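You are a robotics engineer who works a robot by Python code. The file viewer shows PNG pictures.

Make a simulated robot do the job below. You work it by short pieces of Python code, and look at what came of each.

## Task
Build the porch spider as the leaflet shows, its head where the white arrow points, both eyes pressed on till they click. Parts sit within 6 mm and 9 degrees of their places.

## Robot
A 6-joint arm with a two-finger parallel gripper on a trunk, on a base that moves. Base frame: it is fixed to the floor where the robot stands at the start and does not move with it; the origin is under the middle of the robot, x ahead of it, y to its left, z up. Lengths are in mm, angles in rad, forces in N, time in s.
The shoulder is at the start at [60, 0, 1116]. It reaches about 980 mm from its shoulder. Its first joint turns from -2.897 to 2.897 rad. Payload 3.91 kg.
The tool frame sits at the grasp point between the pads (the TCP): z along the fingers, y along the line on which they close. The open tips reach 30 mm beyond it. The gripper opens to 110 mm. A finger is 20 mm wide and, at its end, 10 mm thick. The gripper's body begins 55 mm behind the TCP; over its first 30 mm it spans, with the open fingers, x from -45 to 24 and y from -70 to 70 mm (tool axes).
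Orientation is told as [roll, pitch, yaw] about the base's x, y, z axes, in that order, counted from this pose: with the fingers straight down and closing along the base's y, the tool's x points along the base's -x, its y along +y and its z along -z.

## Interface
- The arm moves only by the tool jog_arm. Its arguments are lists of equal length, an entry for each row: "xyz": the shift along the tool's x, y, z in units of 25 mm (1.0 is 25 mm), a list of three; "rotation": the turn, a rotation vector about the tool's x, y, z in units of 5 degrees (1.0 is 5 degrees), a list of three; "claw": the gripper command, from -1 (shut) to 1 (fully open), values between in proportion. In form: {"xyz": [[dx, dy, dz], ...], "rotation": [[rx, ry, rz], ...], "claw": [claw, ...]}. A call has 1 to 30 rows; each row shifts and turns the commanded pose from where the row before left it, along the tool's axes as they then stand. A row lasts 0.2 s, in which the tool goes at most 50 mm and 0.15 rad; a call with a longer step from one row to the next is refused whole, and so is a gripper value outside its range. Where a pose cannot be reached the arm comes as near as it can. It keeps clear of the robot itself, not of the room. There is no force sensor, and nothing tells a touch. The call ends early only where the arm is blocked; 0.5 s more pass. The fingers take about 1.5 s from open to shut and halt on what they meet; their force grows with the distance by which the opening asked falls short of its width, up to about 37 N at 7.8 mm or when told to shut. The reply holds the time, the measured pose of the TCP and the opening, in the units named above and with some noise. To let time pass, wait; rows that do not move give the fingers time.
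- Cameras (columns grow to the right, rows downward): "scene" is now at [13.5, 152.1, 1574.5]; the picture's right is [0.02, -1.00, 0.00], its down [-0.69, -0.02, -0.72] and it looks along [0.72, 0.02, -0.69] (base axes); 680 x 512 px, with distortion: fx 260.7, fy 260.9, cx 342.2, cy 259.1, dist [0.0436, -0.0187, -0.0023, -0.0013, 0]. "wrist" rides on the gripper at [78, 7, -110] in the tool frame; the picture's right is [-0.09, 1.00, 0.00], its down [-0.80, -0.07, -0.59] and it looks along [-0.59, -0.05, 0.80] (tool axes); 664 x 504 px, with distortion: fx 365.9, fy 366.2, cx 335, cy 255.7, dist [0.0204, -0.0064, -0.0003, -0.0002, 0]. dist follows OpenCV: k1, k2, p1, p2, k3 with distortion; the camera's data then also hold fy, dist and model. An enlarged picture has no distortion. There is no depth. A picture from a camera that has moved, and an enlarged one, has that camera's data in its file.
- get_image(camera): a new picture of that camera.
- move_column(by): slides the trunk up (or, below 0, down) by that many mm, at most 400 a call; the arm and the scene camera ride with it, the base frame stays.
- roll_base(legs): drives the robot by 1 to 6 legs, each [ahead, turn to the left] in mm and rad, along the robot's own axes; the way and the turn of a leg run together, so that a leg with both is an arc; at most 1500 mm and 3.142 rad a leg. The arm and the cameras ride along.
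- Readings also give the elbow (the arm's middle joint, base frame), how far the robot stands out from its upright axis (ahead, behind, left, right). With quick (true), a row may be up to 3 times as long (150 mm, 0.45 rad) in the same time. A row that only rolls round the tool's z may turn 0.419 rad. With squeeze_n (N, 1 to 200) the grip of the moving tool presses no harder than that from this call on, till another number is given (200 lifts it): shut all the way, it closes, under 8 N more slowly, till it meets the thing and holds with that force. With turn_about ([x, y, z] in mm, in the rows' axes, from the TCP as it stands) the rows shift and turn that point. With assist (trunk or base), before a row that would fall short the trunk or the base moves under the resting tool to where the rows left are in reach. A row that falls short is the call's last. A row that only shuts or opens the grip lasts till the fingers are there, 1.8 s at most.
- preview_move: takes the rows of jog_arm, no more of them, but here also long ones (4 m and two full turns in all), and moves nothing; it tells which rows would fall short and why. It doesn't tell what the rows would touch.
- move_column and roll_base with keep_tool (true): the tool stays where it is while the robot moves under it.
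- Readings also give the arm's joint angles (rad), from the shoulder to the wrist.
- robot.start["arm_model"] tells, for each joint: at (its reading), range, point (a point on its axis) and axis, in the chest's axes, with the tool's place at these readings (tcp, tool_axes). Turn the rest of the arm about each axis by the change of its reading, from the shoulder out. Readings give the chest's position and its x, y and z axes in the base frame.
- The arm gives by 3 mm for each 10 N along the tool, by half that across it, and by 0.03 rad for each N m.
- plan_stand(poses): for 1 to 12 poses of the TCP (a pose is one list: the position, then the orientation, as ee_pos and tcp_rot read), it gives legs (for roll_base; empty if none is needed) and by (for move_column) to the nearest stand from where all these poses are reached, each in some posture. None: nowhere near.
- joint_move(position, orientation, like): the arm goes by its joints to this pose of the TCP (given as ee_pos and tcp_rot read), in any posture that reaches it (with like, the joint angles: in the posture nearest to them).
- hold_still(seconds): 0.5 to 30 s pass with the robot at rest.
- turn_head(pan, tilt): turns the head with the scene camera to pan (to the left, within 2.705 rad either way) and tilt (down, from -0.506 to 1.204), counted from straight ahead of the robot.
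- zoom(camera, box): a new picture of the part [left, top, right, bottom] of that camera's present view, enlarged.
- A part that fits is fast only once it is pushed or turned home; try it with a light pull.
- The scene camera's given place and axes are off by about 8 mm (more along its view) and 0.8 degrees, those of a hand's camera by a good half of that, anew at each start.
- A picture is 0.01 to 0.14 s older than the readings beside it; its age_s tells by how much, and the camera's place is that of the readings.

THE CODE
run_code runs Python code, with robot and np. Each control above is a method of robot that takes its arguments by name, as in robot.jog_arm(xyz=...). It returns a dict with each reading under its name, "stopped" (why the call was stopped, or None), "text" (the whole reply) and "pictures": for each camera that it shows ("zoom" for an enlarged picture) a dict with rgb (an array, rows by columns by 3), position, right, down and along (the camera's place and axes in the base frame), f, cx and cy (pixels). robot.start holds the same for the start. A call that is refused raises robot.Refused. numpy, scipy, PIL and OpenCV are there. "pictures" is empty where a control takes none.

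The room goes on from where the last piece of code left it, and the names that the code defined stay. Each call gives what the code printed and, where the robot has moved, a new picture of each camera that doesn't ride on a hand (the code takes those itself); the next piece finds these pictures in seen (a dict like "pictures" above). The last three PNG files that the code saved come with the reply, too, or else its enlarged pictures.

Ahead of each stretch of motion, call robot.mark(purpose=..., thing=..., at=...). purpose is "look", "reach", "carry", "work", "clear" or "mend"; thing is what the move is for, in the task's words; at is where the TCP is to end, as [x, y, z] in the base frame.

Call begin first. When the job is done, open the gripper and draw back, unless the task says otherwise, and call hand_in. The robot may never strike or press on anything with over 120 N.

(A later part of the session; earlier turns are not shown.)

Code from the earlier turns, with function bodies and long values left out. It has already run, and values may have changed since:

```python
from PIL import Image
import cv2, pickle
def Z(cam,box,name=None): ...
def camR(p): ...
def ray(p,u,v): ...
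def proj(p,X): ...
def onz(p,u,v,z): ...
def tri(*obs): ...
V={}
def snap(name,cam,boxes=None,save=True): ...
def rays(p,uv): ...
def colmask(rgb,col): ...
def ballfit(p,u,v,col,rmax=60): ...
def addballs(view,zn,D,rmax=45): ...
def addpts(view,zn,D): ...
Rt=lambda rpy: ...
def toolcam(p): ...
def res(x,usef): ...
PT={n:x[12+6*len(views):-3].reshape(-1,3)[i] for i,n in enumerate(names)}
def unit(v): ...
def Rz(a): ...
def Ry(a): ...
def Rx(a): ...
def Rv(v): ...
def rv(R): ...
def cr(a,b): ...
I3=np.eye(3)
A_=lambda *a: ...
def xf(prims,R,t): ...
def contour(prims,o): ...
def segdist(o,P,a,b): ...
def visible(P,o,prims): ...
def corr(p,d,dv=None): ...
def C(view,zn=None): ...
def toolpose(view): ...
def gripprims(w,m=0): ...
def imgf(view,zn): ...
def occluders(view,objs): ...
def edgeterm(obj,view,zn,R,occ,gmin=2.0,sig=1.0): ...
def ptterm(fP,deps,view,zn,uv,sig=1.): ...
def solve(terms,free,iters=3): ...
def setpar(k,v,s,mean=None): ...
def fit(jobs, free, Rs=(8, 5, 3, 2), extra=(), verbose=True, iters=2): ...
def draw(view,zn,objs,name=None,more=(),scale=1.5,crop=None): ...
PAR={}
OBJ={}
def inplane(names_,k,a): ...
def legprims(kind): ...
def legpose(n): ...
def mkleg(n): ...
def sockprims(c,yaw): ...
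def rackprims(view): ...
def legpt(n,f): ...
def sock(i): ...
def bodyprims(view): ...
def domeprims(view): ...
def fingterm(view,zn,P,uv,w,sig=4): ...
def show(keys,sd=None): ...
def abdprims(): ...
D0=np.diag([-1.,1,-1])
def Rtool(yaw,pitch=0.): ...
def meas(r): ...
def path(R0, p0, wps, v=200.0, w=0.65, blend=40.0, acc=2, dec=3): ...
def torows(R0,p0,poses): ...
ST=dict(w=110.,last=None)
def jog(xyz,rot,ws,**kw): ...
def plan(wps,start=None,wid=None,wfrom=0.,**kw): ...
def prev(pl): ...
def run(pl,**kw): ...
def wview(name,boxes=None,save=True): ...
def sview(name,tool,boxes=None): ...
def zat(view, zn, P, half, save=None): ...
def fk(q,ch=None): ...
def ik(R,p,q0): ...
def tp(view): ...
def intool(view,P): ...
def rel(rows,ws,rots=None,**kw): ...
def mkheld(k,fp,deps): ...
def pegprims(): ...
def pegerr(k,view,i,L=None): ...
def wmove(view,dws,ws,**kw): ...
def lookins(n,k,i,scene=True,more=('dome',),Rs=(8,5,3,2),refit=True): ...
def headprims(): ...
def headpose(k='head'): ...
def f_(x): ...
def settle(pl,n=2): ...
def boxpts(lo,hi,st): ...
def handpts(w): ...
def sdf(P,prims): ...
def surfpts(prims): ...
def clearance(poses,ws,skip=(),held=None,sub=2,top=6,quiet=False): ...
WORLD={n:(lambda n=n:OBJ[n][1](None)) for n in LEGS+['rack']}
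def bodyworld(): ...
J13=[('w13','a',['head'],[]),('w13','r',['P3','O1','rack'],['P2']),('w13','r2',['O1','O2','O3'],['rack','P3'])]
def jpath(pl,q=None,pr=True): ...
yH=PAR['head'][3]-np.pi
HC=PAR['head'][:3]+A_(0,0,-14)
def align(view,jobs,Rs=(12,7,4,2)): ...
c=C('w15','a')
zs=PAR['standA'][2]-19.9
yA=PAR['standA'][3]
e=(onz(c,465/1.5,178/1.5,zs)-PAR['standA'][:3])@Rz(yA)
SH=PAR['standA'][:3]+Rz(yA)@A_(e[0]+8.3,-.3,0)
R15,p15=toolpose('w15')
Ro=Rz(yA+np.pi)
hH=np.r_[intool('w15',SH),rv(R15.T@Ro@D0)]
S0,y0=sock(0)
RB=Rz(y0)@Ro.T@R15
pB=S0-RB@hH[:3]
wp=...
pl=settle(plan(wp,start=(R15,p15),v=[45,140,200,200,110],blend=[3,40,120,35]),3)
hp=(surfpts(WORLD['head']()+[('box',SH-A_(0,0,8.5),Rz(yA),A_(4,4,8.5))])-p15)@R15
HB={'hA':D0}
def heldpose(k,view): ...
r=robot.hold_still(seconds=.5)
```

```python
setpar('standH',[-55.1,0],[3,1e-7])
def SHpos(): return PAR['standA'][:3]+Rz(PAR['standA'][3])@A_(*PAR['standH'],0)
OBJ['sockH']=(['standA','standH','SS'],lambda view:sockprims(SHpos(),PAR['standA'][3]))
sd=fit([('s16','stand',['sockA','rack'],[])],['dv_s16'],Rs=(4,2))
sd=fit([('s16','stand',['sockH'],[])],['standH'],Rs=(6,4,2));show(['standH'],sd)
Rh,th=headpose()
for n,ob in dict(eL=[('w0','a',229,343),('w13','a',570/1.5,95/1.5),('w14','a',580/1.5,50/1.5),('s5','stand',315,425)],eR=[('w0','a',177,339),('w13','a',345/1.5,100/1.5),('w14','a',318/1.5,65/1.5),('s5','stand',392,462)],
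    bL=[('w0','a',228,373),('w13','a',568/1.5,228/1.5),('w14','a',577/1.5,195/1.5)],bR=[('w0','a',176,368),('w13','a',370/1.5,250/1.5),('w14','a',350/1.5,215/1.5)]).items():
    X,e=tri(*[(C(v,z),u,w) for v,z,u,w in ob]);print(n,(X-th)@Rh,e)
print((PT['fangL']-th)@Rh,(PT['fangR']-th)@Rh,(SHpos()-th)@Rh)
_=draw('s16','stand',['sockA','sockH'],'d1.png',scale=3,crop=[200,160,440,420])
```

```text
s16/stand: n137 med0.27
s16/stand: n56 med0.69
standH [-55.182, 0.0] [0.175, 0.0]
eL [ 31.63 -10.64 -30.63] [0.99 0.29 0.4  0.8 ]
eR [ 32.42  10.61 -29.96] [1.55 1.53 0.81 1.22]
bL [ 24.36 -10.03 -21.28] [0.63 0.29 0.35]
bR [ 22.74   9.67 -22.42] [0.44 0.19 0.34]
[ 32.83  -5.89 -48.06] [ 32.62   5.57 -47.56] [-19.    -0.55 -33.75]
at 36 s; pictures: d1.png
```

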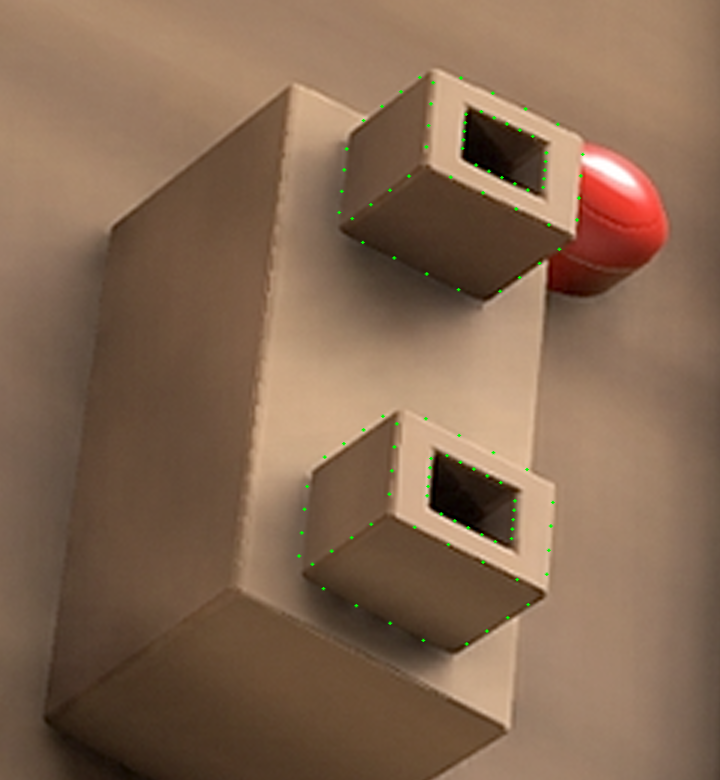

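```python
setpar('standH',[-55.1,-.5],[3,2])
setpar('fang',[23,10,-20,31.5,10.6,-30.5,32.7,5.7,-48,4.2,3.8,1.0],[2,1,2,2,1,2,1,1,1,.5,.5,.5])
def headprims():
    a,b,a2,b2,zm,xe,ye,re,ze=PAR['shH'];F=PAR['fang']
    o=[('circ',A_(0,0,0),I3,A_(a,b))]
    for s in(-1,1):
        m=A_(1,s,1)
        o+=[('circ',A_(xe,s*ye,ze),I3,A_(re-.3,re-.3)),('cone',A_(xe,s*ye,0),A_(xe,s*ye,ze-1),re,re,4),('cone',F[:3]*m,F[3:6]*m,F[9],F[10],6),('cone',F[3:6]*m,F[6:9]*m,F[10],F[11],10),('sph',F[6:9]*m,F[11])]
    return o+[('obox',A_(0,0,-14),I3,A_(17,17,13.8))]
def headocc(): 
    return [('cone',A_(25*np.cos(a)*.55,25*np.sin(a)*.55,-14.2),A_(25*np.cos(a+.8)*.55,25*np.sin(a+.8)*.55,-14.2),14,14) for a in np.arange(8)*np.pi/4]
OBJ['head']=(['head','shH','fang'],lambda view:xf(headprims(),*headpose()))
OBJ['headocc']=([],lambda view:xf(headocc(),*headpose()))
setpar('shH',[24,24,28,28,-12,3.6,14,3.9,5.8],[.1,.1,2,2,4,1,.5,1,1])
# pictures of w13/w14 cut off the fang tips: use the full frames as well
JH=[('w1','left',['head'],['headocc']),('s5','stand',['head'],['headocc']),('w2','head',['head'],['headocc']),('w0','a',['head'],['headocc']),('s0','right',['head'],['headocc']),
    ('w13','a',['head'],['headocc']),('w14','a',['head','sockH'],['headocc']),('w13',None,['head'],['headocc']),('w14',None,['head'],['headocc'])]
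sd=fit(JH,['head','shH','fang'],Rs=(6,4,3))
JH2=JH+[('s16','stand',['sockA','sockH','rack'],[]),('s5','stand',['sockA','rack'],[]),('w14','r',['P3','O1','rack'],['P2'])]+J13[1:]+[('w2','a',['sockA'],['abd']),('w2','rack',['rack'],['O1'])]
sd=fit(JH2,['head','shH','fang','standH','standA','dv_w14','dv_w13','dv_s16'],Rs=(3,2,2));show(['head','shH','fang','standH','standA'],sd)
Rh,th=headpose();print((SHpos()-th)@Rh)
a_=draw('w14','a',['head','sockH'],'d1.png',more=['headocc']);_=draw('s5','stand',['head'],'d2.png',more=['headocc'],scale=3,crop=[270,240,510,490])
```

```text
w1/left: n185 med0.50; s5/stand: n190 med0.41; w2/head: n32 med0.41; w0/a: n104 med0.34; s0/right: n192 med0.33; w13/a: n131 med0.75; w14/a: n111 med0.67; w13/None: n181 med0.31; w14/None: n175 med0.37
w1/left: n171 med0.47; s5/stand: n322 med0.27; w2/head: n28 med0.33; w0/a: n104 med0.34; s0/right: n192 med0.39; w13/a: n130 med0.29; w14/a: n102 med0.26; w13/None: n178 med0.32; w14/None: n174 med0.33; s16/stand: n193 med0.28; w14/r: n96 med0.45; w13/r: n201 med0.37; w13/r2: n95 med0.91; w2/a: n31 med0.69; w2/rack: n166 med0.70
head [586.531, -284.256, 905.665, 2.881, 0.041, -0.001] [0.069, 0.043, 0.083, 0.002, 0.003, 0.002]
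shH [24.021, 23.999, 28.0, 28.0, -12.0, 3.682, 14.045, 3.83, 6.993] [0.068, 0.04, 2.0, 2.0, 4.0, 0.081, 0.031, 0.028, 0.079]
fang [22.897, 9.352, -20.664, 33.854, 10.887, -28.444, 33.737, 6.335, -45.311, 4.248, 4.291, 1.389] [1.608, 0.239, 1.168, 0.235, 0.057, 0.284, 0.201, 0.062, 0.238, 0.075, 0.045, 0.049]
standH [-54.997, -0.667] [0.226, 0.42]
standA [658.542, -303.49, 872.569, -0.275] [0.124, 0.088, 0.22, 0.007]
[-18.17  -0.07 -33.87]
at 36 s; pictures: d1.png, d2.png
```

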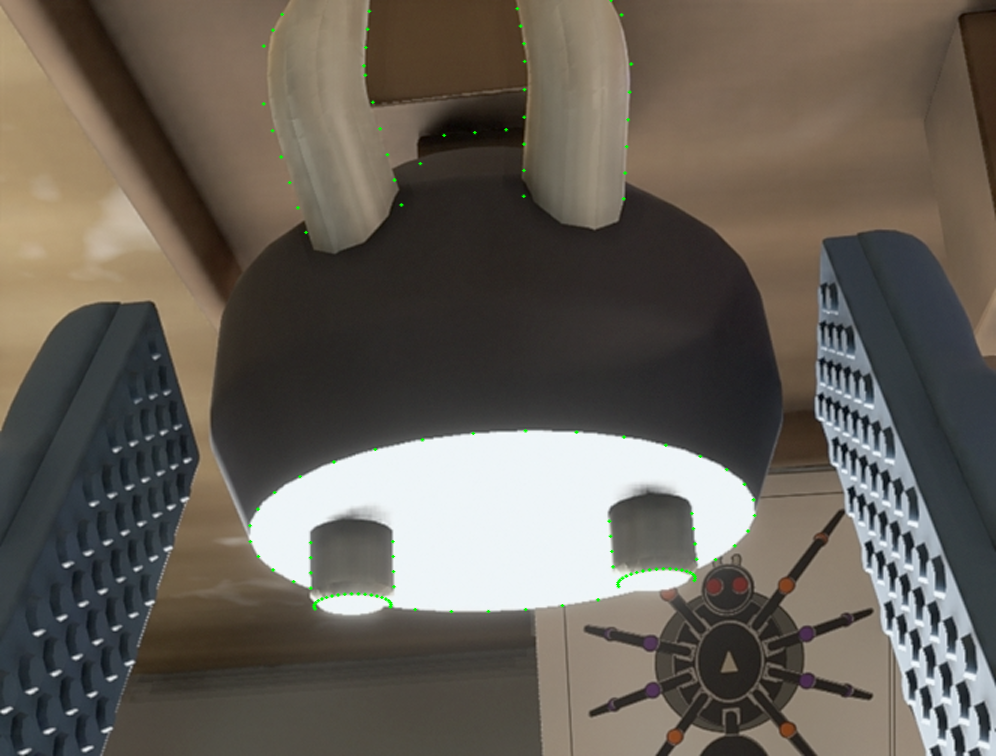

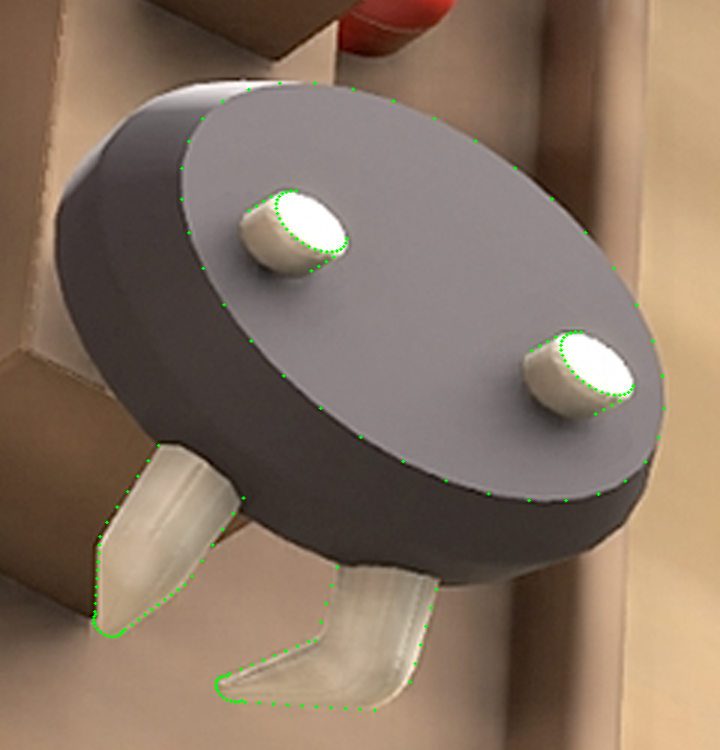

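```python
PH=A_(-17.95,0,-33.7)
def hheadprims(): return xf(headprims(),I3,-PH)
Rh,th=headpose()
HB['hH']=R15.T@Rh;setpar('hH',[*intool('w15',th+Rh@PH),0,0,0],[1.5,1,1.5,.02,.04,.02]);mkheld('hH',hheadprims,['shH','fang'])
OBJ['hHocc']=([],lambda view:xf(xf(headocc(),I3,-PH),*heldpose('hH',view)))
V['w16']['z']['h']=Z('wrist',[195,72,460,290]);V['w16']['z']['f']=Z('wrist',[245,72,395,186])
sd=fit([('w15','a',['hH'],['hHocc'])],['hH'],Rs=(8,5,3,2));show(['hH'],sd)
sd=fit([('w16','h',['hH'],['hHocc']),('w16','f',['hH'],['hHocc'])],['hH'],Rs=(6,4,3,2));show(['hH'],sd)
J16=[('w16','b',['body'],['dome','hH','hHocc']),('w16','f',['body'],['dome','hH','hHocc'])]
sd=align('w16',J16,Rs=(8,5,3,2));show(['dv_w16'],sd)
print(tp('w16'),pegerr('hH','w16',0))
draw('w16','h',['hH','body'],'d1.png',more=['hHocc','dome']);_=draw('w16','f',['hH','body'],'d2.png',more=['hHocc','dome'])
```

```text
w15/a: n113 med0.31
hH [-4.711, -0.083, 45.634, 0.007, 0.005, 0.003] [0.16, 0.195, 0.15, 0.004, 0.003, 0.002]
w16/h: n159 med0.30; w16/f: n74 med0.65
hH [-5.015, -0.122, 45.889, 0.008, -0.011, 0.002] [0.079, 0.166, 0.11, 0.004, 0.003, 0.002]
w16/b: n161 med0.54; w16/f: n93 med0.75
dv_w16 [0.8531, -0.4353, -0.0187, 0.0006, 0.001, -0.0003] [0.172, 0.184, 0.22, 0.001, 0.001, 0.001]
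[ 666.7   378.75  937.26    9.   -611.14 -315.38] (array([ 0.96, -0.34, 19.68]), array([-0.05,  2.95, -0.04]))
at 36 s; pictures: d1.png, d2.png
```

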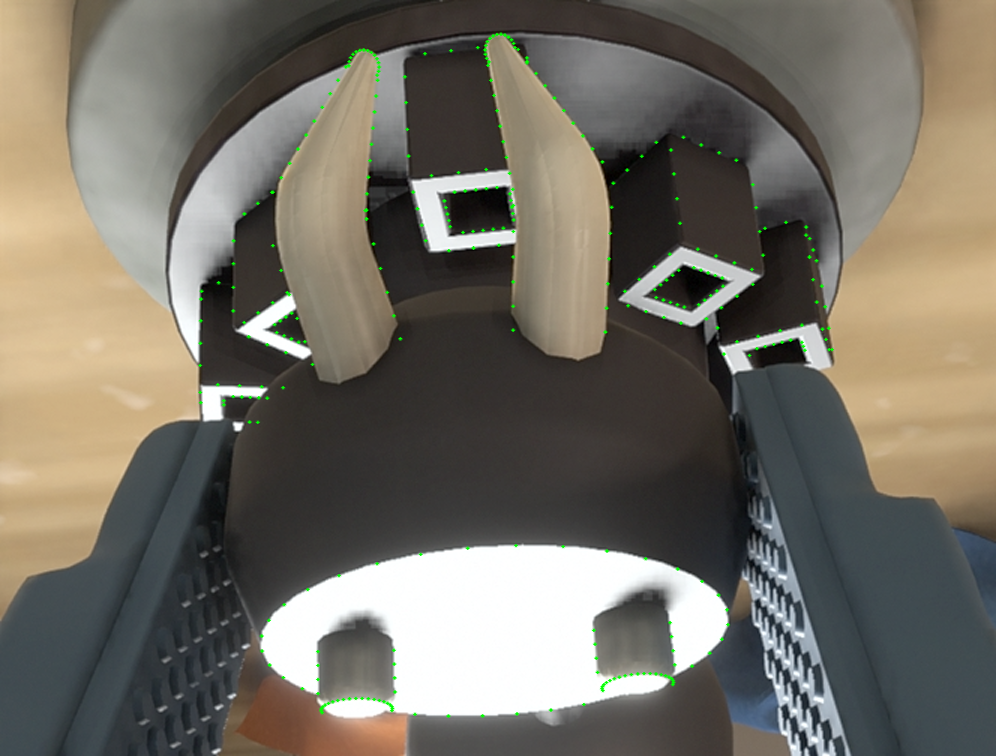

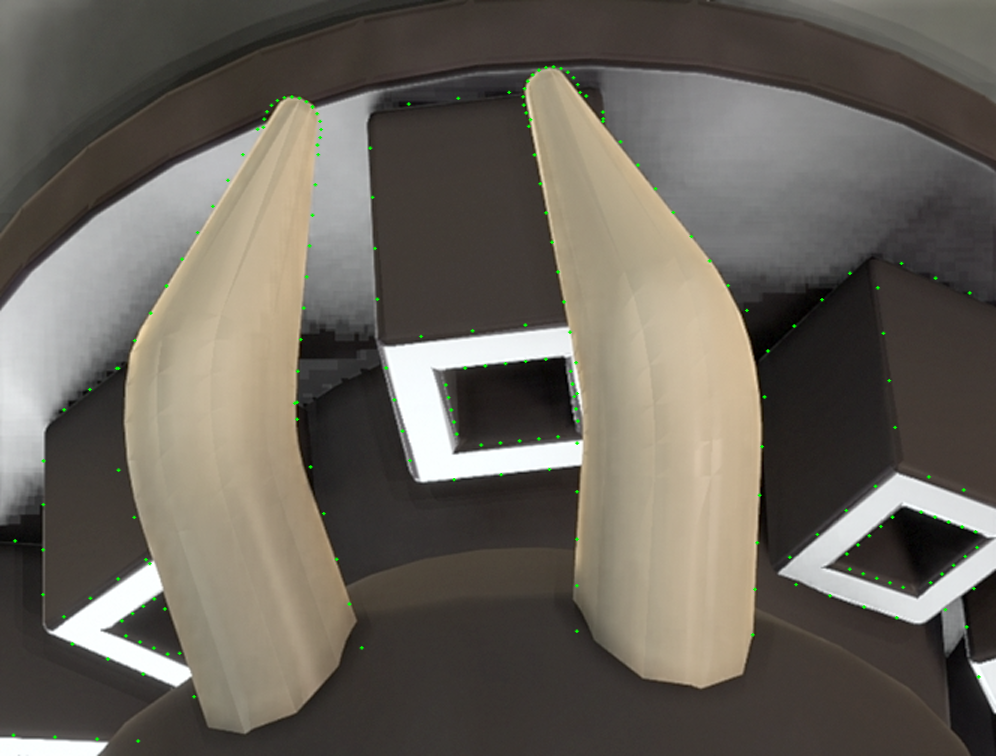

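```python
def toolfor(k,i,h,dxy=(0,0),pitch=0.):
    # tool pose that puts the held part's peg tip h above socket i's mouth
    S,y=sock(i);Ro=Rz(y)@Ry(pitch);t=S+Rz(y)@A_(*dxy,h)+Ro@A_(0,0,PAR['LS'][1]);H=PAR[k]
    R=Ro@(Rv(H[3:])@HB[k]).T;return R,t-R@H[:3]
pl=settle(plan([toolfor('hH',0,2.5)],start=toolpose('w16'),v=50),3)
r=run(pl)
def lookhead(w,refit=True):
    wview(w,save=False);V[w]['z']['b']=Z('wrist',[170,40,490,283]);V[w]['z']['h']=Z('wrist',[195,72,460,290]);V[w]['z']['f']=Z('wrist',[245,72,395,186])
    if refit: fit([(w,'h',['hH'],['hHocc']),(w,'f',['hH'],['hHocc'])],['hH'],Rs=(6,4,3,2));show(['hH'])
    oc=['dome','hH','hHocc']
    align(w,[(w,'b',['body'],oc)],Rs=(9,5));align(w,[(w,'b',['body'],oc),(w,'f',['body'],oc)],Rs=(4,3,2))
    print(tp(w),pegerr('hH',w,0))
    draw(w,'h',['hH','body'],'d1.png',more=['hHocc','dome'])
lookhead('w17')
```

```text
t 37.2 pos [670.2, 377.1, 922.7] rot [0.003, -0.561, -0.307] w 53.8 q [-0.506, 0.675, 0.0, 1.974, -1.166, 0.557, 2.192] chest z 1115.1
w17/h: n164 med0.34; w17/f: n70 med0.75
hH [-5.058, -0.079, 45.935, 0.007, -0.012, 0.002] 
w17/b: n66 med0.73
w17/b: n63 med0.54; w17/f: n35 med0.80
[ 671.98  375.84  922.5     3.62 -561.13 -304.84] (array([-2.39,  0.78,  3.4 ]), array([0.15, 0.1 , 0.46]))
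at 37 s; pictures: scene, d1.png
```

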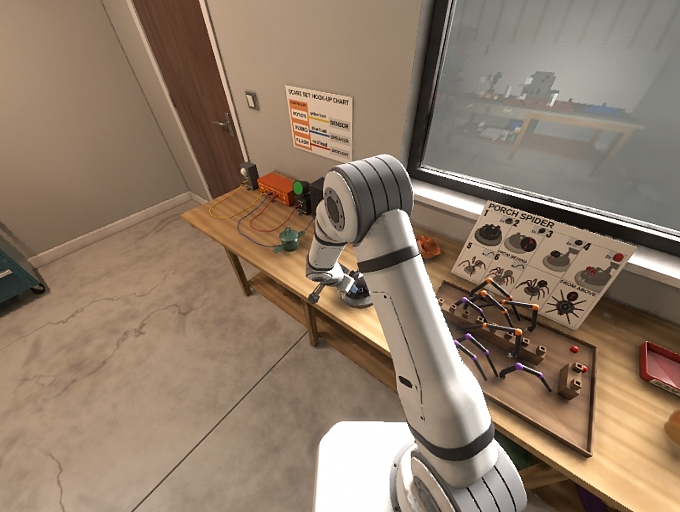

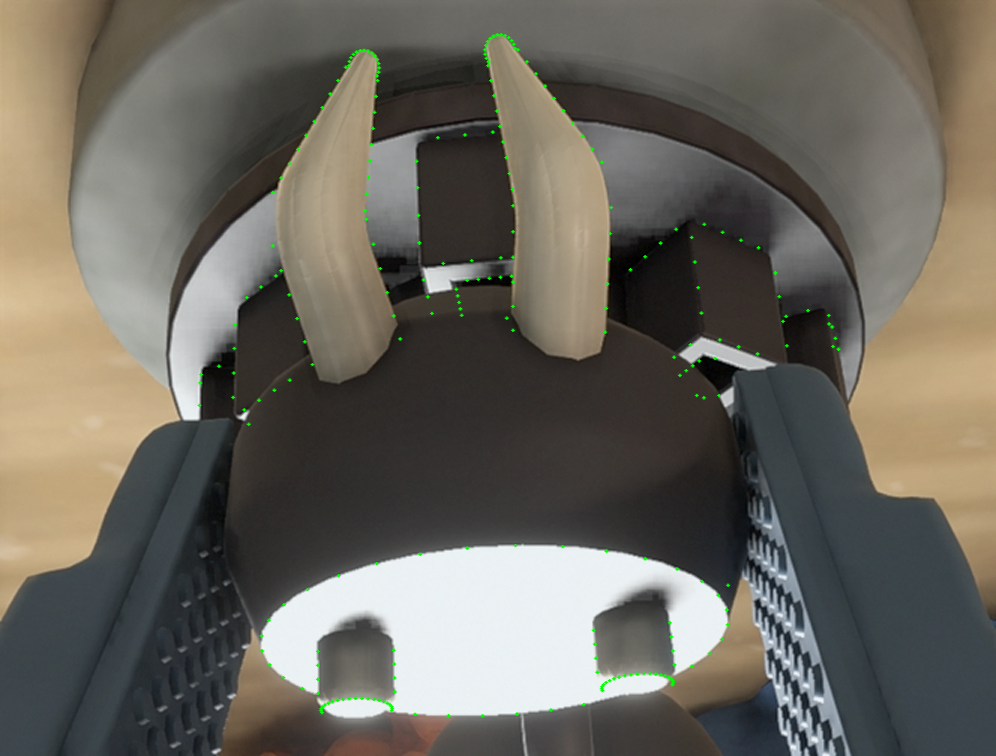

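```python
print('target',toolfor('hH',0,2.5)[1])
sview('s17','w17');zat('s17','peg',[S0,heldpose('hH','w17')[1]+A_(-35,10,0)],22)
setpar('plate',[76,61,-20,-26,80,-52,72,-43],[4,4,1,3,5,8,8,8])
def plateprims(view):
    x,y,z,a=PAR['body'];q=PAR['plate'];R=Rz(a)
    return [('circ',A_(x,y,z+q[2]),R,A_(q[0],q[1])),('circ',A_(x,y,z+q[3]),R,A_(q[0],q[1])),('circ',A_(x,y,z+q[5]),R,A_(q[4],q[4])),('circ',A_(x,y,z+q[7]),R,A_(q[6],q[6]))]
OBJ['plate']=(['body','plate'],plateprims)
draw('s17','peg',['hH','body'],'d1.png',more=['hHocc','dome']);draw('s1','body',['plate'],'d2.png',more=['dome','body']);_=draw('w16','b',['plate'],'d3.png',more=['dome','body','hH','hHocc'])
```

```text
target [670.06 377.37 921.65]
at 37 s; pictures: d1.png, d2.png, d3.png
```

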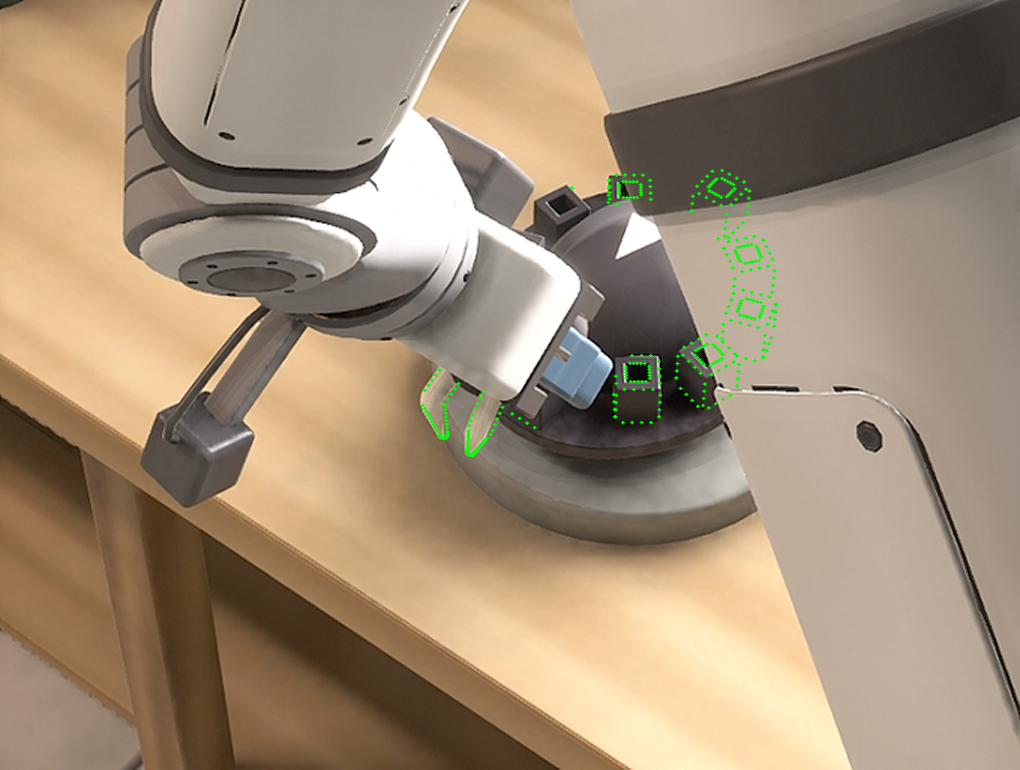

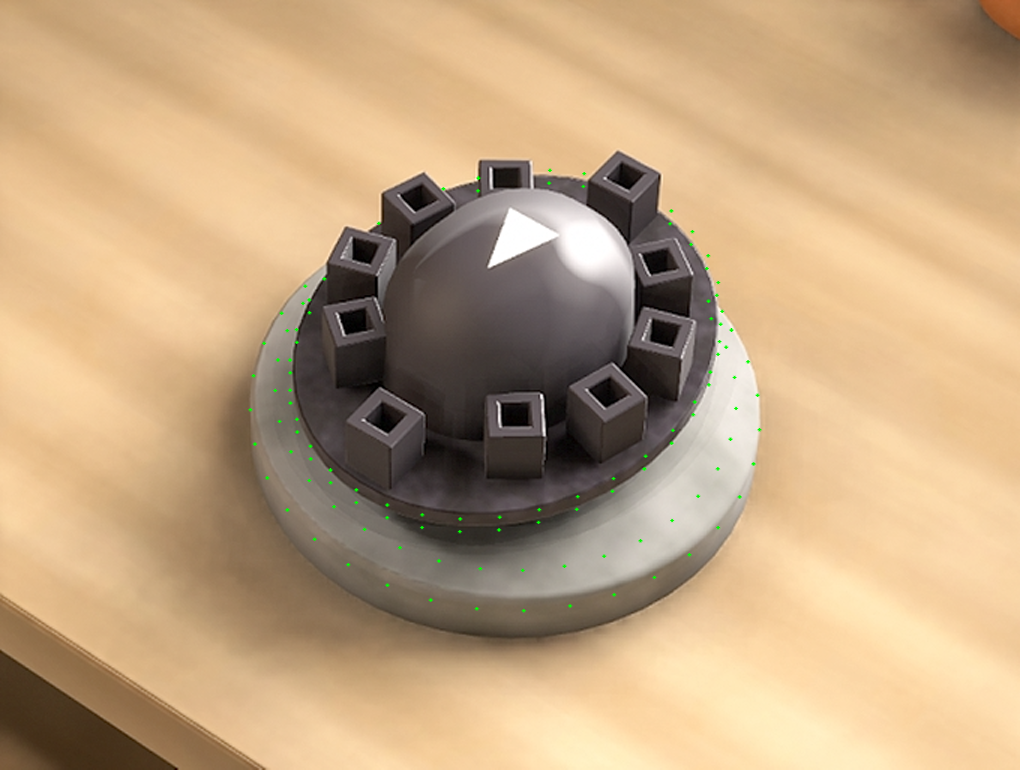

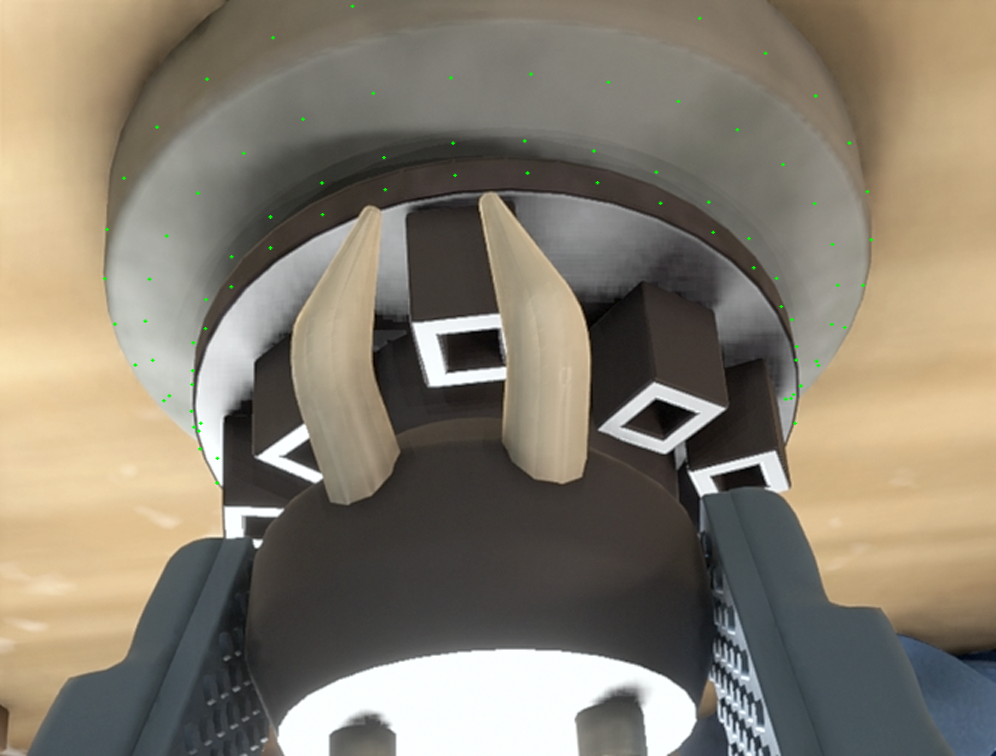

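```python
setpar('plate',[72.5,60,-20,-26],[4,4,.5,2])
def plateprims(view):
    x,y,z,a=PAR['body'];q=PAR['plate'];R=Rz(a)
    o=[]
    for zz in q[2:]:
        an=np.arange(41)*2*np.pi/40
        o.append(('circ',A_(x,y,z+zz),R,A_(q[0],q[1])))
    return o
OBJ['plate']=(['body','plate'],plateprims)
OBJ['plateocc']=([],lambda view:[('ell',PAR['body'][:3]+A_(0,0,-21),Rz(PAR['body'][3]),A_(PAR['plate'][0]-.3,PAR['plate'][1]-.3,1.0))])
oc=['dome','body','plateocc'];och=oc+['hH','hHocc']
JP=[('s1','body',['plate'],oc),('w16','b',['plate'],och),('w16','h',['plate'],och),('w6','b',['plate'],oc),('w9','b',['plate'],oc),('w5','bl',['plate'],oc),('w5','br',['plate'],oc)]
sd=fit(JP,['plate'],Rs=(8,5,3,2));show(['plate'],sd)
OBJ['s1only']=(['body','BS','SS'],lambda view:sockprims(*sock(1)))
def jw(w): return [(w,'b',['body','plate'],och),(w,'h',['body','plate','hH'],och),(w,'f',['body','plate','hH'],och)]
sd=fit(jw('w16')+JP+[('s1','body',['body'],['dome']),('w6','b',['body'],['dome']),('w9','b',['body'],['dome'])],['plate','dv_w16'],Rs=(3,2));print(tp('w16'),pegerr('hH','w16',0),PAR['plate'])
sd=fit(jw('w17'),['dv_w17','hH'],Rs=(4,3,2));print(tp('w17'),pegerr('hH','w17',0),sd)
fit([('s17','peg',['s1only'],[])],['dv_s17'],Rs=(3,2))
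sd=fit(jw('w17')+[('s17','peg',['s1only','hH'],['hHocc'])],['dv_w17','hH','dv_s17'],Rs=(3,2,2));print(tp('w17'),pegerr('hH','w17',0),sd)
_=draw('w17','h',['hH','body','plate'],'d1.png',more=och)
```

```text
s1/body: n48 med0.39; w16/b: n35 med0.45; w16/h: n32 med0.48; w6/b: n11 med0.37; w9/b: n10 med0.27; w5/bl: n4 med0.93; w5/br: n5 med0.40
plate [72.718, 60.687, -19.55, -26.298] [0.109, 0.09, 0.105, 0.175]
w16/b: n233 med0.48; w16/h: n384 med0.47; w16/f: n178 med0.77; s1/body: n531 med0.27; w6/b: n247 med0.48; w9/b: n238 med0.46; w5/bl: n4 med0.89; w5/br: n5 med0.37
[ 666.64  378.87  937.32    8.55 -611.03 -315.26] (array([ 0.99, -0.47, 19.72]), array([-0.08,  2.96,  0.01])) [ 72.72  60.69 -19.54 -26.32]
w17/b: n92 med0.49; w17/h: n253 med0.42; w17/f: n118 med0.71
[ 671.57  376.01  922.7     3.8  -561.05 -305.03] (array([-1.95,  0.73,  3.6 ]), array([0.14, 0.1 , 0.45])) {'dv_w17': array([0.16, 0.17, 0.18, 0.  , 0.  , 0.  ]), 'hH': array([0.08, 0.18, 0.11, 0.  , 0.  , 0.  ])}
s17/peg: n50 med0.23
w17/b: n91 med0.46; w17/h: n253 med0.42; w17/f: n120 med0.76; s17/peg: n137 med0.43
[ 671.46  376.09  922.77    3.61 -561.07 -305.19] (array([-1.72,  0.61,  3.69]), array([0.07, 0.04, 0.51])) {'dv_w17': array([0.16, 0.17, 0.17, 0.  , 0.  , 0.  ]), 'hH': array([0.08, 0.18, 0.11, 0.  , 0.  , 0.  ]), 'dv_s17': array([0.44, 0.44, 0.49, 0.  , 0.  , 0.  ])}
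at 37 s; pictures: d1.png
```

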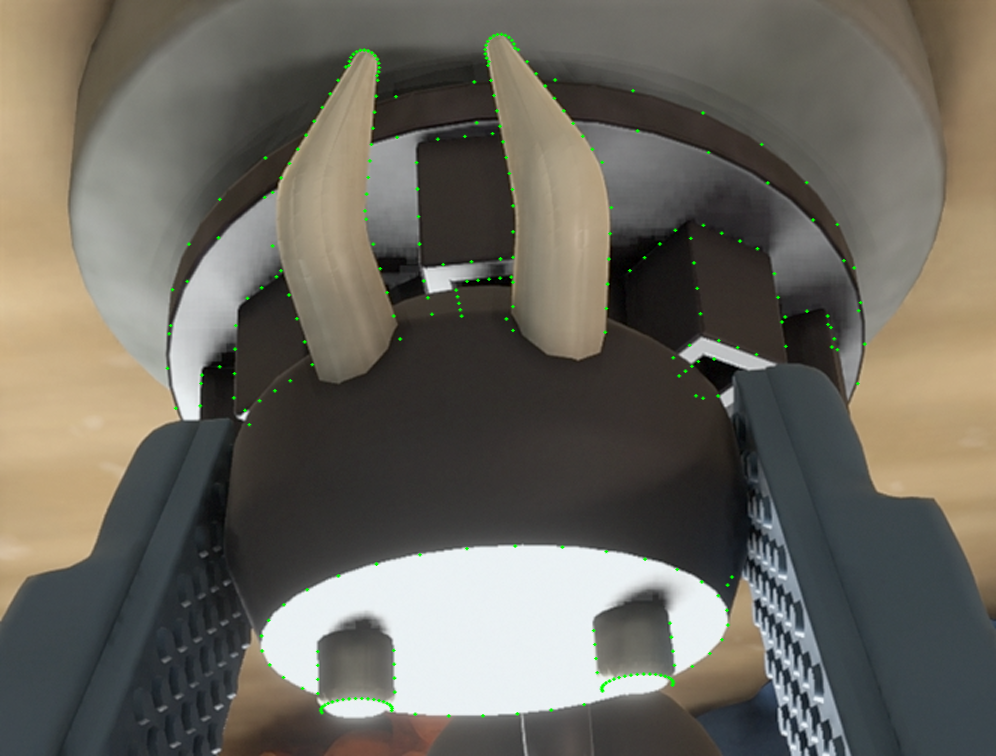

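```python
_jog0=jog
CM=dict(R=toolpose('w17')[0],p=toolpose('w17')[1]);JL=[]
def jog(xyz,rot,ws,**kw):
    for d,a in zip(xyz,rot):
        CM['p']=CM['p']+CM['R']@(np.array(d)*25);CM['R']=CM['R']@Rv(np.radians(np.array(a)*5))
    r=_jog0(xyz,rot,ws,**kw);JL.append((CM['R'].copy(),CM['p'].copy(),{k:v for k,v in r.items() if k!='pictures'},xyz,rot));return r
R0s=Rz(sock(0)[1]);Z3=[A_(0,0,0)]*3
r=wmove('w17',[R0s@A_(1.8,-.65,-1.8)]+Z3,0)
def lookhead(n):
    w='w'+n;s='s'+n
    wview(w,save=False);V[w]['z']['b']=Z('wrist',[170,40,490,283]);V[w]['z']['h']=Z('wrist',[195,72,460,290]);V[w]['z']['f']=Z('wrist',[245,72,395,186])
    sview(s,w);zat(s,'peg',[S0,heldpose('hH',w)[1]+A_(-35,10,0)],22)
    fit([(w,'b',['body','plate'],och)],['dv_'+w],Rs=(8,4),verbose=False)
    fit([(s,'peg',['s1only'],[])],['dv_'+s],Rs=(3,2),verbose=False)
    fit(jw(w)+[(s,'peg',['s1only','hH'],['hHocc'])],['dv_'+w,'hH','dv_'+s],Rs=(4,3,2));print(tp(w),pegerr('hH',w,0),PAR['hH']*[1,1,1,1e3,1e3,1e3])
    draw(w,'h',['hH','body','plate'],'d1.png',more=och,scale=1)
lookhead('18')
```

```text
t 38.1 pos [668.5, 376.9, 921.0] rot [0.003, -0.561, -0.307] w 53.8 q [-0.508, 0.677, 0.0, 1.976, -1.169, 0.557, 2.199] chest z 1115.1
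w18/b: n76 med0.49; w18/h: n237 med0.39; w18/f: n109 med0.63; s18/peg: n137 med0.36
[ 670.01  377.09  920.97    2.69 -562.22 -306.54] (array([-0.13,  0.24,  1.91]), array([0.15, 0.12, 0.37])) [ -5.01  -0.03  45.9    6.26 -10.95   1.83]
at 38 s; pictures: scene, d1.png
```

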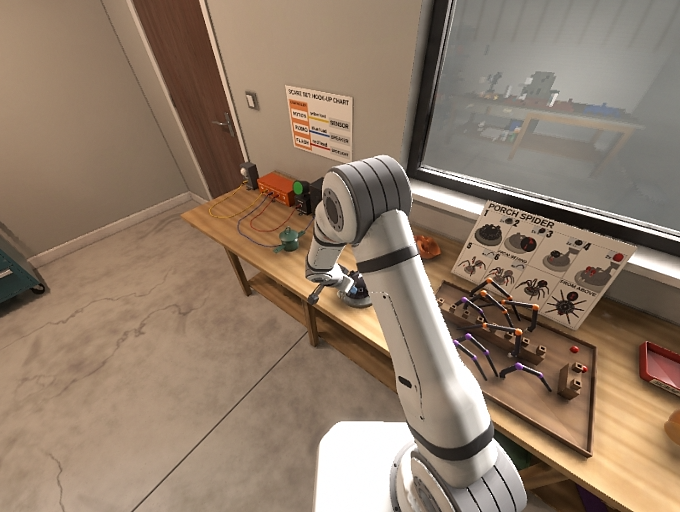

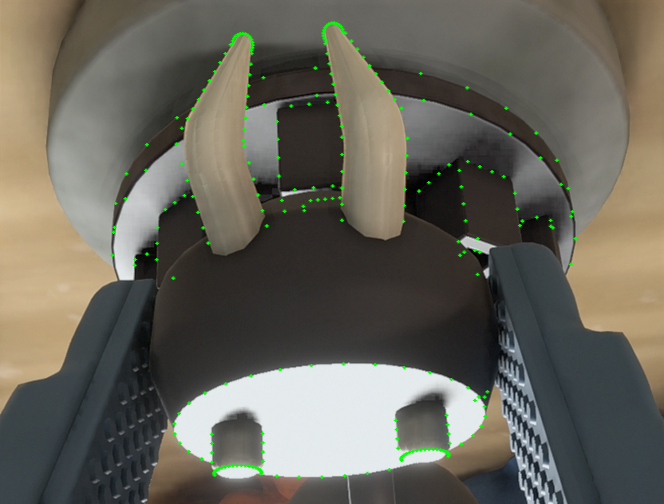

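```python
r=wmove('w18',[R0s@A_(.1,-.2,-2),A_(0,0,-2.8)]+Z3[:2],0)
lookhead('19')
```

```text
t 39.0 pos [668.0, 375.8, 916.2] rot [0.007, -0.562, -0.306] w 53.8 q [-0.51, 0.688, 0.0, 1.977, -1.19, 0.552, 2.222] chest z 1115.1
w19/b: n56 med0.47; w19/h: n221 med0.36; w19/f: n95 med0.76; s19/peg: n134 med0.34
[ 669.34  377.2   916.09    6.47 -562.14 -307.1 ] (array([ 0.49,  0.15, -2.97]), array([-0.01,  0.16,  0.42])) [ -5.05  -0.05  45.93   6.85 -11.72   1.99]
at 39 s; pictures: scene, d1.png
```

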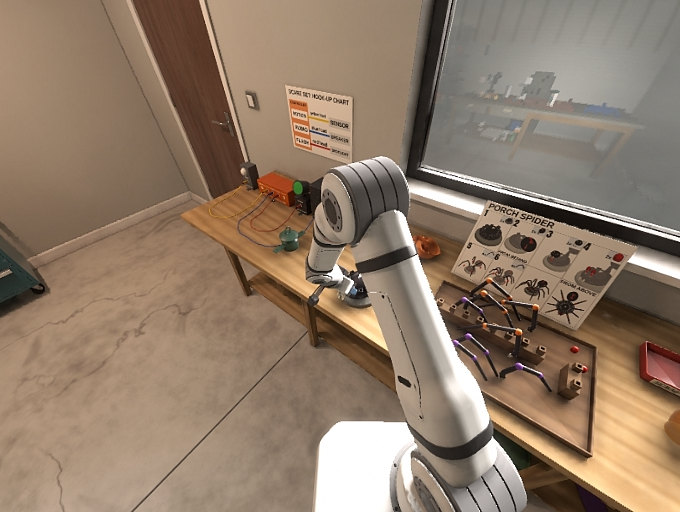

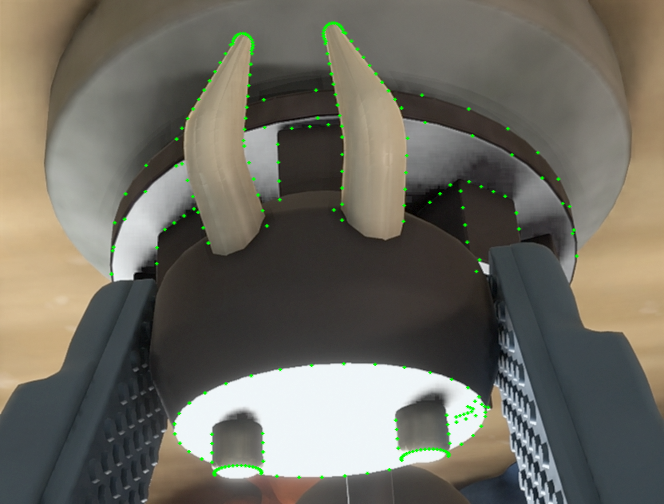

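```python
R_,p_=toolpose('w19')
clearance([(R_,p_+A_(0,0,-15.5))],[66],skip=['head'])
r=wmove('w19',[R0s@A_(-.4,-.1,-4),A_(0,0,-5.5),A_(0,0,-4),A_(0,0,-2.3)]+Z3[:2],0)
lookhead('20')
```

```text
clear: finger-body 23.1@0, finger-table 63.1@0, hand-body 78.6@0, hand-table 116.4@0, finger-abd 125.2@0, hand-abd 161.8@0
t 40.3 pos [667.3, 376.3, 902.0] rot [0.009, -0.567, -0.309] w 53.8 q [-0.51, 0.717, 0.0, 1.977, -1.243, 0.541, 2.283] chest z 1115.2
w20/b: n66 med0.38; w20/h: n222 med0.39; w20/f: n83 med0.79; s20/peg: n112 med0.34
[ 669.33  376.93  902.45    9.85 -564.91 -307.06] (array([  0.23,   0.2 , -16.5 ]), array([-0.15,  0.41,  0.52])) [ -5.08  -0.05  45.91   7.22 -13.21   2.02]
at 40 s; pictures: scene, d1.png
```

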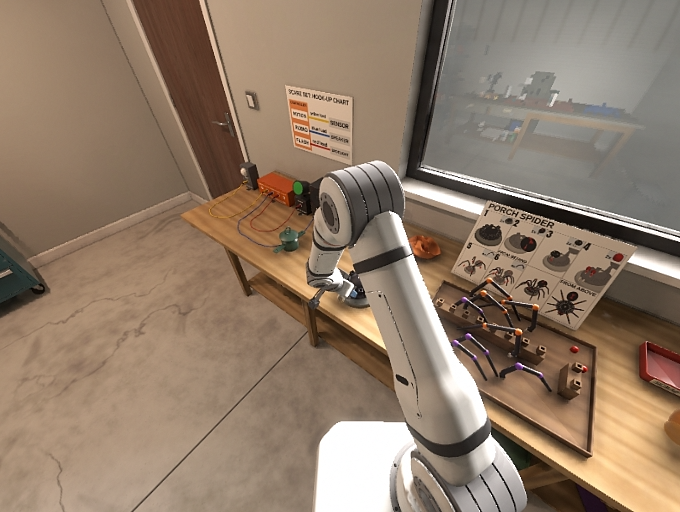

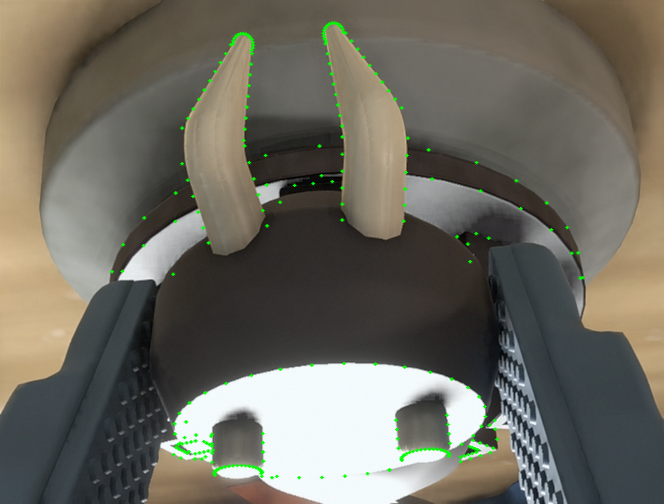

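```python
L_=PAR['LS'];print('floor from pegs',[PAR['st'+k][0]-L_[1]*np.cos(PAR['st'+k][1])-L_[0]*np.sin(PAR['st'+k][1]) for k in 'PO'])
setpar('shE',[8.5,9,9.5,807.2],[2,4,4,.6])
def eyeprims():
    r,h1,hd,_=PAR['shE'];return [('circ',A_(0,0,0),I3,A_(r,r)),('cone',A_(0,0,0),A_(0,0,h1),r,r,5),('ell',A_(0,0,h1),I3,A_(r,r,hd))]
def eyecont():
    r,h1,hd,_=PAR['shE'];return [('circ',A_(0,0,0),I3,A_(r,r)),('cone',A_(0,0,0),A_(0,0,h1),r,r,5),('ell',A_(0,0,h1),I3,A_(r,r,hd))]
X,e=tri((C('w2','a'),162,380),(C('w1','abd'),287,92),(C('w0','a'),90,465));print(X,e)
setpar('E1',X[:2],5);setpar('E2',onz(C('s5','stand'),334,99,816)[:2],5)
for n in('E1','E2'): OBJ[n]=([n,'shE'],lambda view,n=n:xf(eyeprims(),I3,A_(*PAR[n],PAR['shE'][3])))
def crops(L,objs,name,more=(),h=60,sc=3):
    ims=[]
    for v,z,P in L:
        u,w=proj(C(v,z),P)[0];u=int(np.clip(u,h,660-h));w=int(np.clip(w,h,503-h))
        ims.append(cv2.resize(draw(v,z,objs,more=more,scale=sc,crop=[u-h,w-h,u+h,w+h]),(int(2*h*sc),int(2*h*sc))))
    Image.fromarray(np.hstack(ims)).save(name)
e1=A_(*PAR['E1'],816);e2=A_(*PAR['E2'],816)
crops([('w2','fL',e1),('w0','a',e1),('s5','stand',e2)],['E1','E2'],'d1.png',h=85,sc=2)
```

```text
floor from pegs [np.float64(807.3010315500449), np.float64(807.344924529573)]
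[ 695.05 -350.14  811.83] [0.61 0.65 0.4 ]
at 40 s; pictures: d1.png
```

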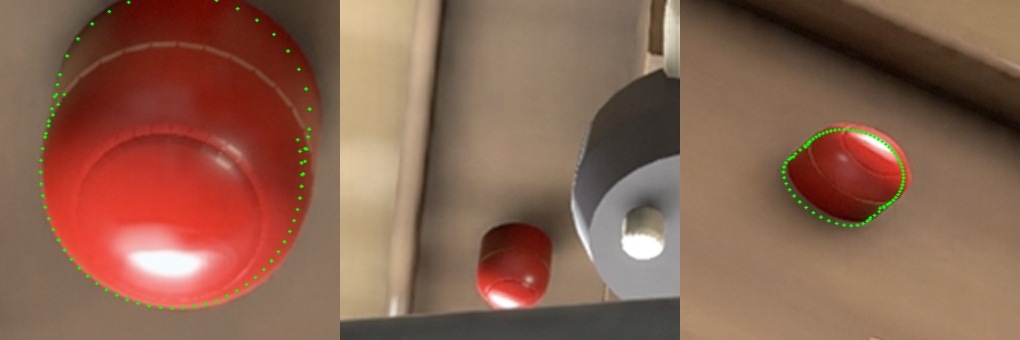

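```python
JE=[('w2','fL',['E1'],[]),('w2','a',['E1'],[]),('w1','abd',['E1'],['abd','sockA']),('w1','left',['E1'],['abd','sockA']),('s5','stand',['E1','E2'],['sockA']),('s16','stand',['E1','E2'],['sockA']),('s0','right',['E2'],['abd'])]
sd=fit(JE,['E1','E2','shE'],Rs=(8,5,3,2));show(['E1','E2','shE'],sd)
e1=A_(*PAR['E1'],816);e2=A_(*PAR['E2'],816)
crops([('w2','a',e1),('w1','abd',e1),('s5','stand',e2)],['E1','E2'],'d1.png',h=70,sc=2.4)
print((e1-PAR['standA'][:3])@Rz(yA),(e2-PAR['standA'][:3])@Rz(yA))
# tray rim and the glass beside it
cs=C('s5','stand');print('rim',[((onz(cs,u,v,817)-PAR['standA'][:3])@Rz(yA)).round(0) for u,v in[(484,80),(474,400),(250,2)]])
print('glass',tri((C('s5'),676,428),(C('w2'),0,180)),tri((C('s0'),556,290),(C('w13'),0,200)))
_=Z('scene',[560,300,680,470],'d2.png')
```

```text
w2/fL: n57 med0.45; w2/a: n62 med0.35; w1/abd: n26 med0.49; w1/left: n26 med0.54; s5/stand: n72 med0.22; s16/stand: n72 med0.24; s0/right: n34 med0.22
E1 [695.212, -349.878] [0.192, 0.137]
E2 [755.729, -341.278] [0.382, 0.31]
shE [8.862, 9.582, 5.359, 806.534] [0.037, 0.241, 1.382, 0.423]
[ 47.67 -34.99 -56.57] [103.73 -10.63 -56.57]
rim [array([150., -62., -56.]), array([-17., -64., -56.]), array([134.,  27., -56.])]
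glass (array([ 603.59, -546.41,  814.68]), array([8.31, 8.31])) (array([ 626.98, -592.61,  826.64]), array([8.29, 8.29]))
at 40 s; pictures: d1.png, d2.png
```

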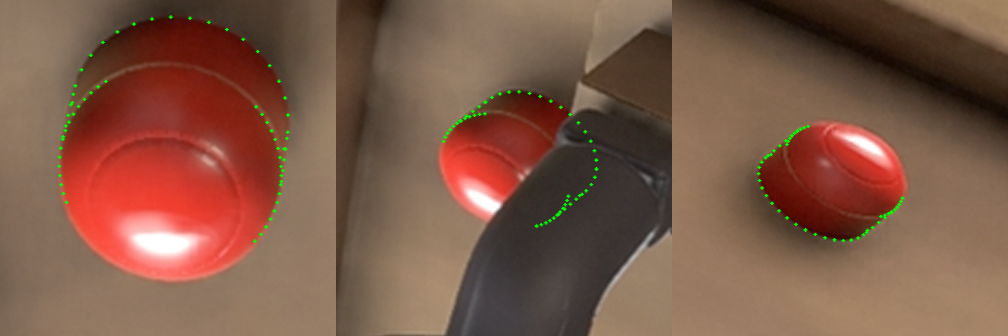

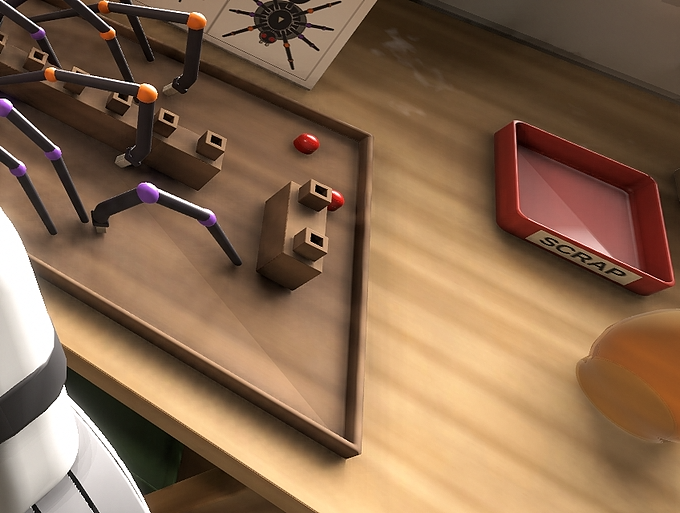

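```python
WORLD['stand']=lambda:xf([('obox',A_(-27.5,0,-44),I3,A_(43,15,24)),('obox',A_(0,0,-10),I3,A_(8.5,8.5,10)),('obox',A_(-55,0,-10),I3,A_(8.5,8.5,10))],Rz(-.264),PAR['standA'][:3])
WORLD['tray']=lambda:xf([('obox',A_(-20,-66,-62),I3,A_(180,5,7)),('obox',A_(153,180,-62),I3,A_(5,250,7)),('obox',A_(-200,180,-62),I3,A_(5,250,7)),('obox',A_(-20,420,-62),I3,A_(180,5,7))],Rz(-.264),PAR['standA'][:3])
WORLD['glass']=lambda:[('cone',A_(615,-580,850),A_(615,-580,950),85,85)]
for n in('E1','E2'): WORLD[n]=lambda n=n:[('cone',A_(*PAR[n],810),A_(*PAR[n],815),9,9)]
PAR['head0']=PAR['head'].copy()
S0,y0=sock(0);Rh_=Rz(y0)@Ry(.041)
setpar('head',[*(S0+Rz(y0)@A_(.27,0,.3)-Rh_@PH),y0,.041,0],[1,1,.7,.05,.02,.02])
R20,p20=toolpose('w20')
robot.mark(purpose='clear',thing='head of the spider',at=(p20-R20[:,2]*45+A_(0,0,30)).tolist())
r=wmove('w20',[A_(0,0,1.6),A_(0,0,0)],[0,72])
yE=1.27;RE=Rtool(yE);pE=A_(*PAR['E1'],806.8+2.5+30)
wp=[(R20,p20-R20[:,2]*35+A_(0,0,35)),(Rtool(0.1,-.2),A_(665,230,1015)),(Rtool(.9),A_(690,-200,1010)),(RE,pE+A_(0,0,110)),(RE,pE+A_(0,0,42))]
pl=plan(wp,start=(R20,p20),wid=32,wfrom=1.5,v=[130,235,235,235,130],blend=[25,80,80,40])
Q=jpath(pl);_=prev(pl);clearance(pl['poses'],pl['ws']);clearance([(RE,pE)],[30])
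```

```text
t 41.2 pos [667.6, 376.3, 901.7] rot [0.002, -0.559, -0.304] w 71.7 q [-0.508, 0.717, 0.0, 1.972, -1.222, 0.541, 2.258] chest z 1115.1
q min [-0.53  0.29  0.    1.57 -1.22  0.41 -1.99] max [1.06 0.87 0.   2.2  0.07 0.8  2.26] max step [0.13 0.08 0.   0.09 0.28 0.09 0.47] end [ 1.06  0.87  0.    1.57  0.    0.7  -1.99]
24 rows: every row is in reach
clear: finger-head 7.6@0, finger-stand 10.2@23, finger-E1 30.7@23, finger-body 32.4@0, finger-tray 36.8@23, finger-E2 39.2@23
clear: finger-table 2.8@0, finger-E1 6.1@0, finger-stand 8.0@0, finger-tray 14.8@0, hand-stand 21.7@0, finger-E2 23.5@0
at 41 s; pictures: scene
```

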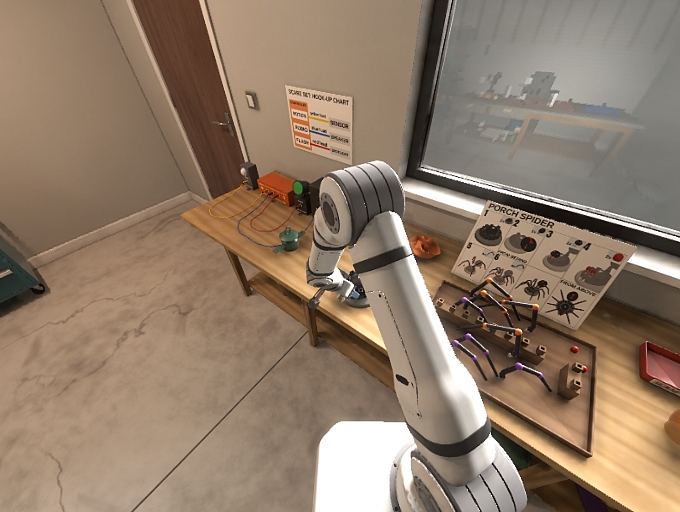

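```python
robot.mark(purpose='reach',thing='first eye',at=pE.tolist())
pl=settle(pl,3);r=run(pl);print(pl['poses'][-1][1])
def eyeprims():
    r,h1,hd,_=PAR['shE'];return [('circ',A_(0,0,0),I3,A_(r,r)),('circ',A_(0,0,h1),I3,A_(r,r)),('cone',A_(0,0,0),A_(0,0,h1),r,r,5),('obox',A_(0,0,12),I3,A_(5,5,5))]
wview('w21');e1=A_(*PAR['E1'],812);zat('w21','a',e1,20);V['w21']['z']['r']=Z('wrist',[100,60,480,348])
sview('s21','w21');V['s21']['z']['body']=Z('scene',[318,250,402,313])
print(tp('w21'))
draw('w21','r',['E1','sockA','sockH','rack','E2'],'d1.png',scale=1.2);_=draw('s21','body',['head','body'],'d2.png',more=['headocc','dome'])
```

```text
t 46.7 pos [691.0, -350.3, 881.7] rot [0.004, 0.0, 1.266] w 31.4 q [1.061, 0.864, 0.0, 1.581, -0.002, 0.702, -1.983] chest z 1115.1
[ 695.21 -349.88  881.3 ]
[ 690.56 -347.99  882.28    3.3     0.03 1266.39]
at 47 s; pictures: scene, w21.png, d1.png, d2.png
```

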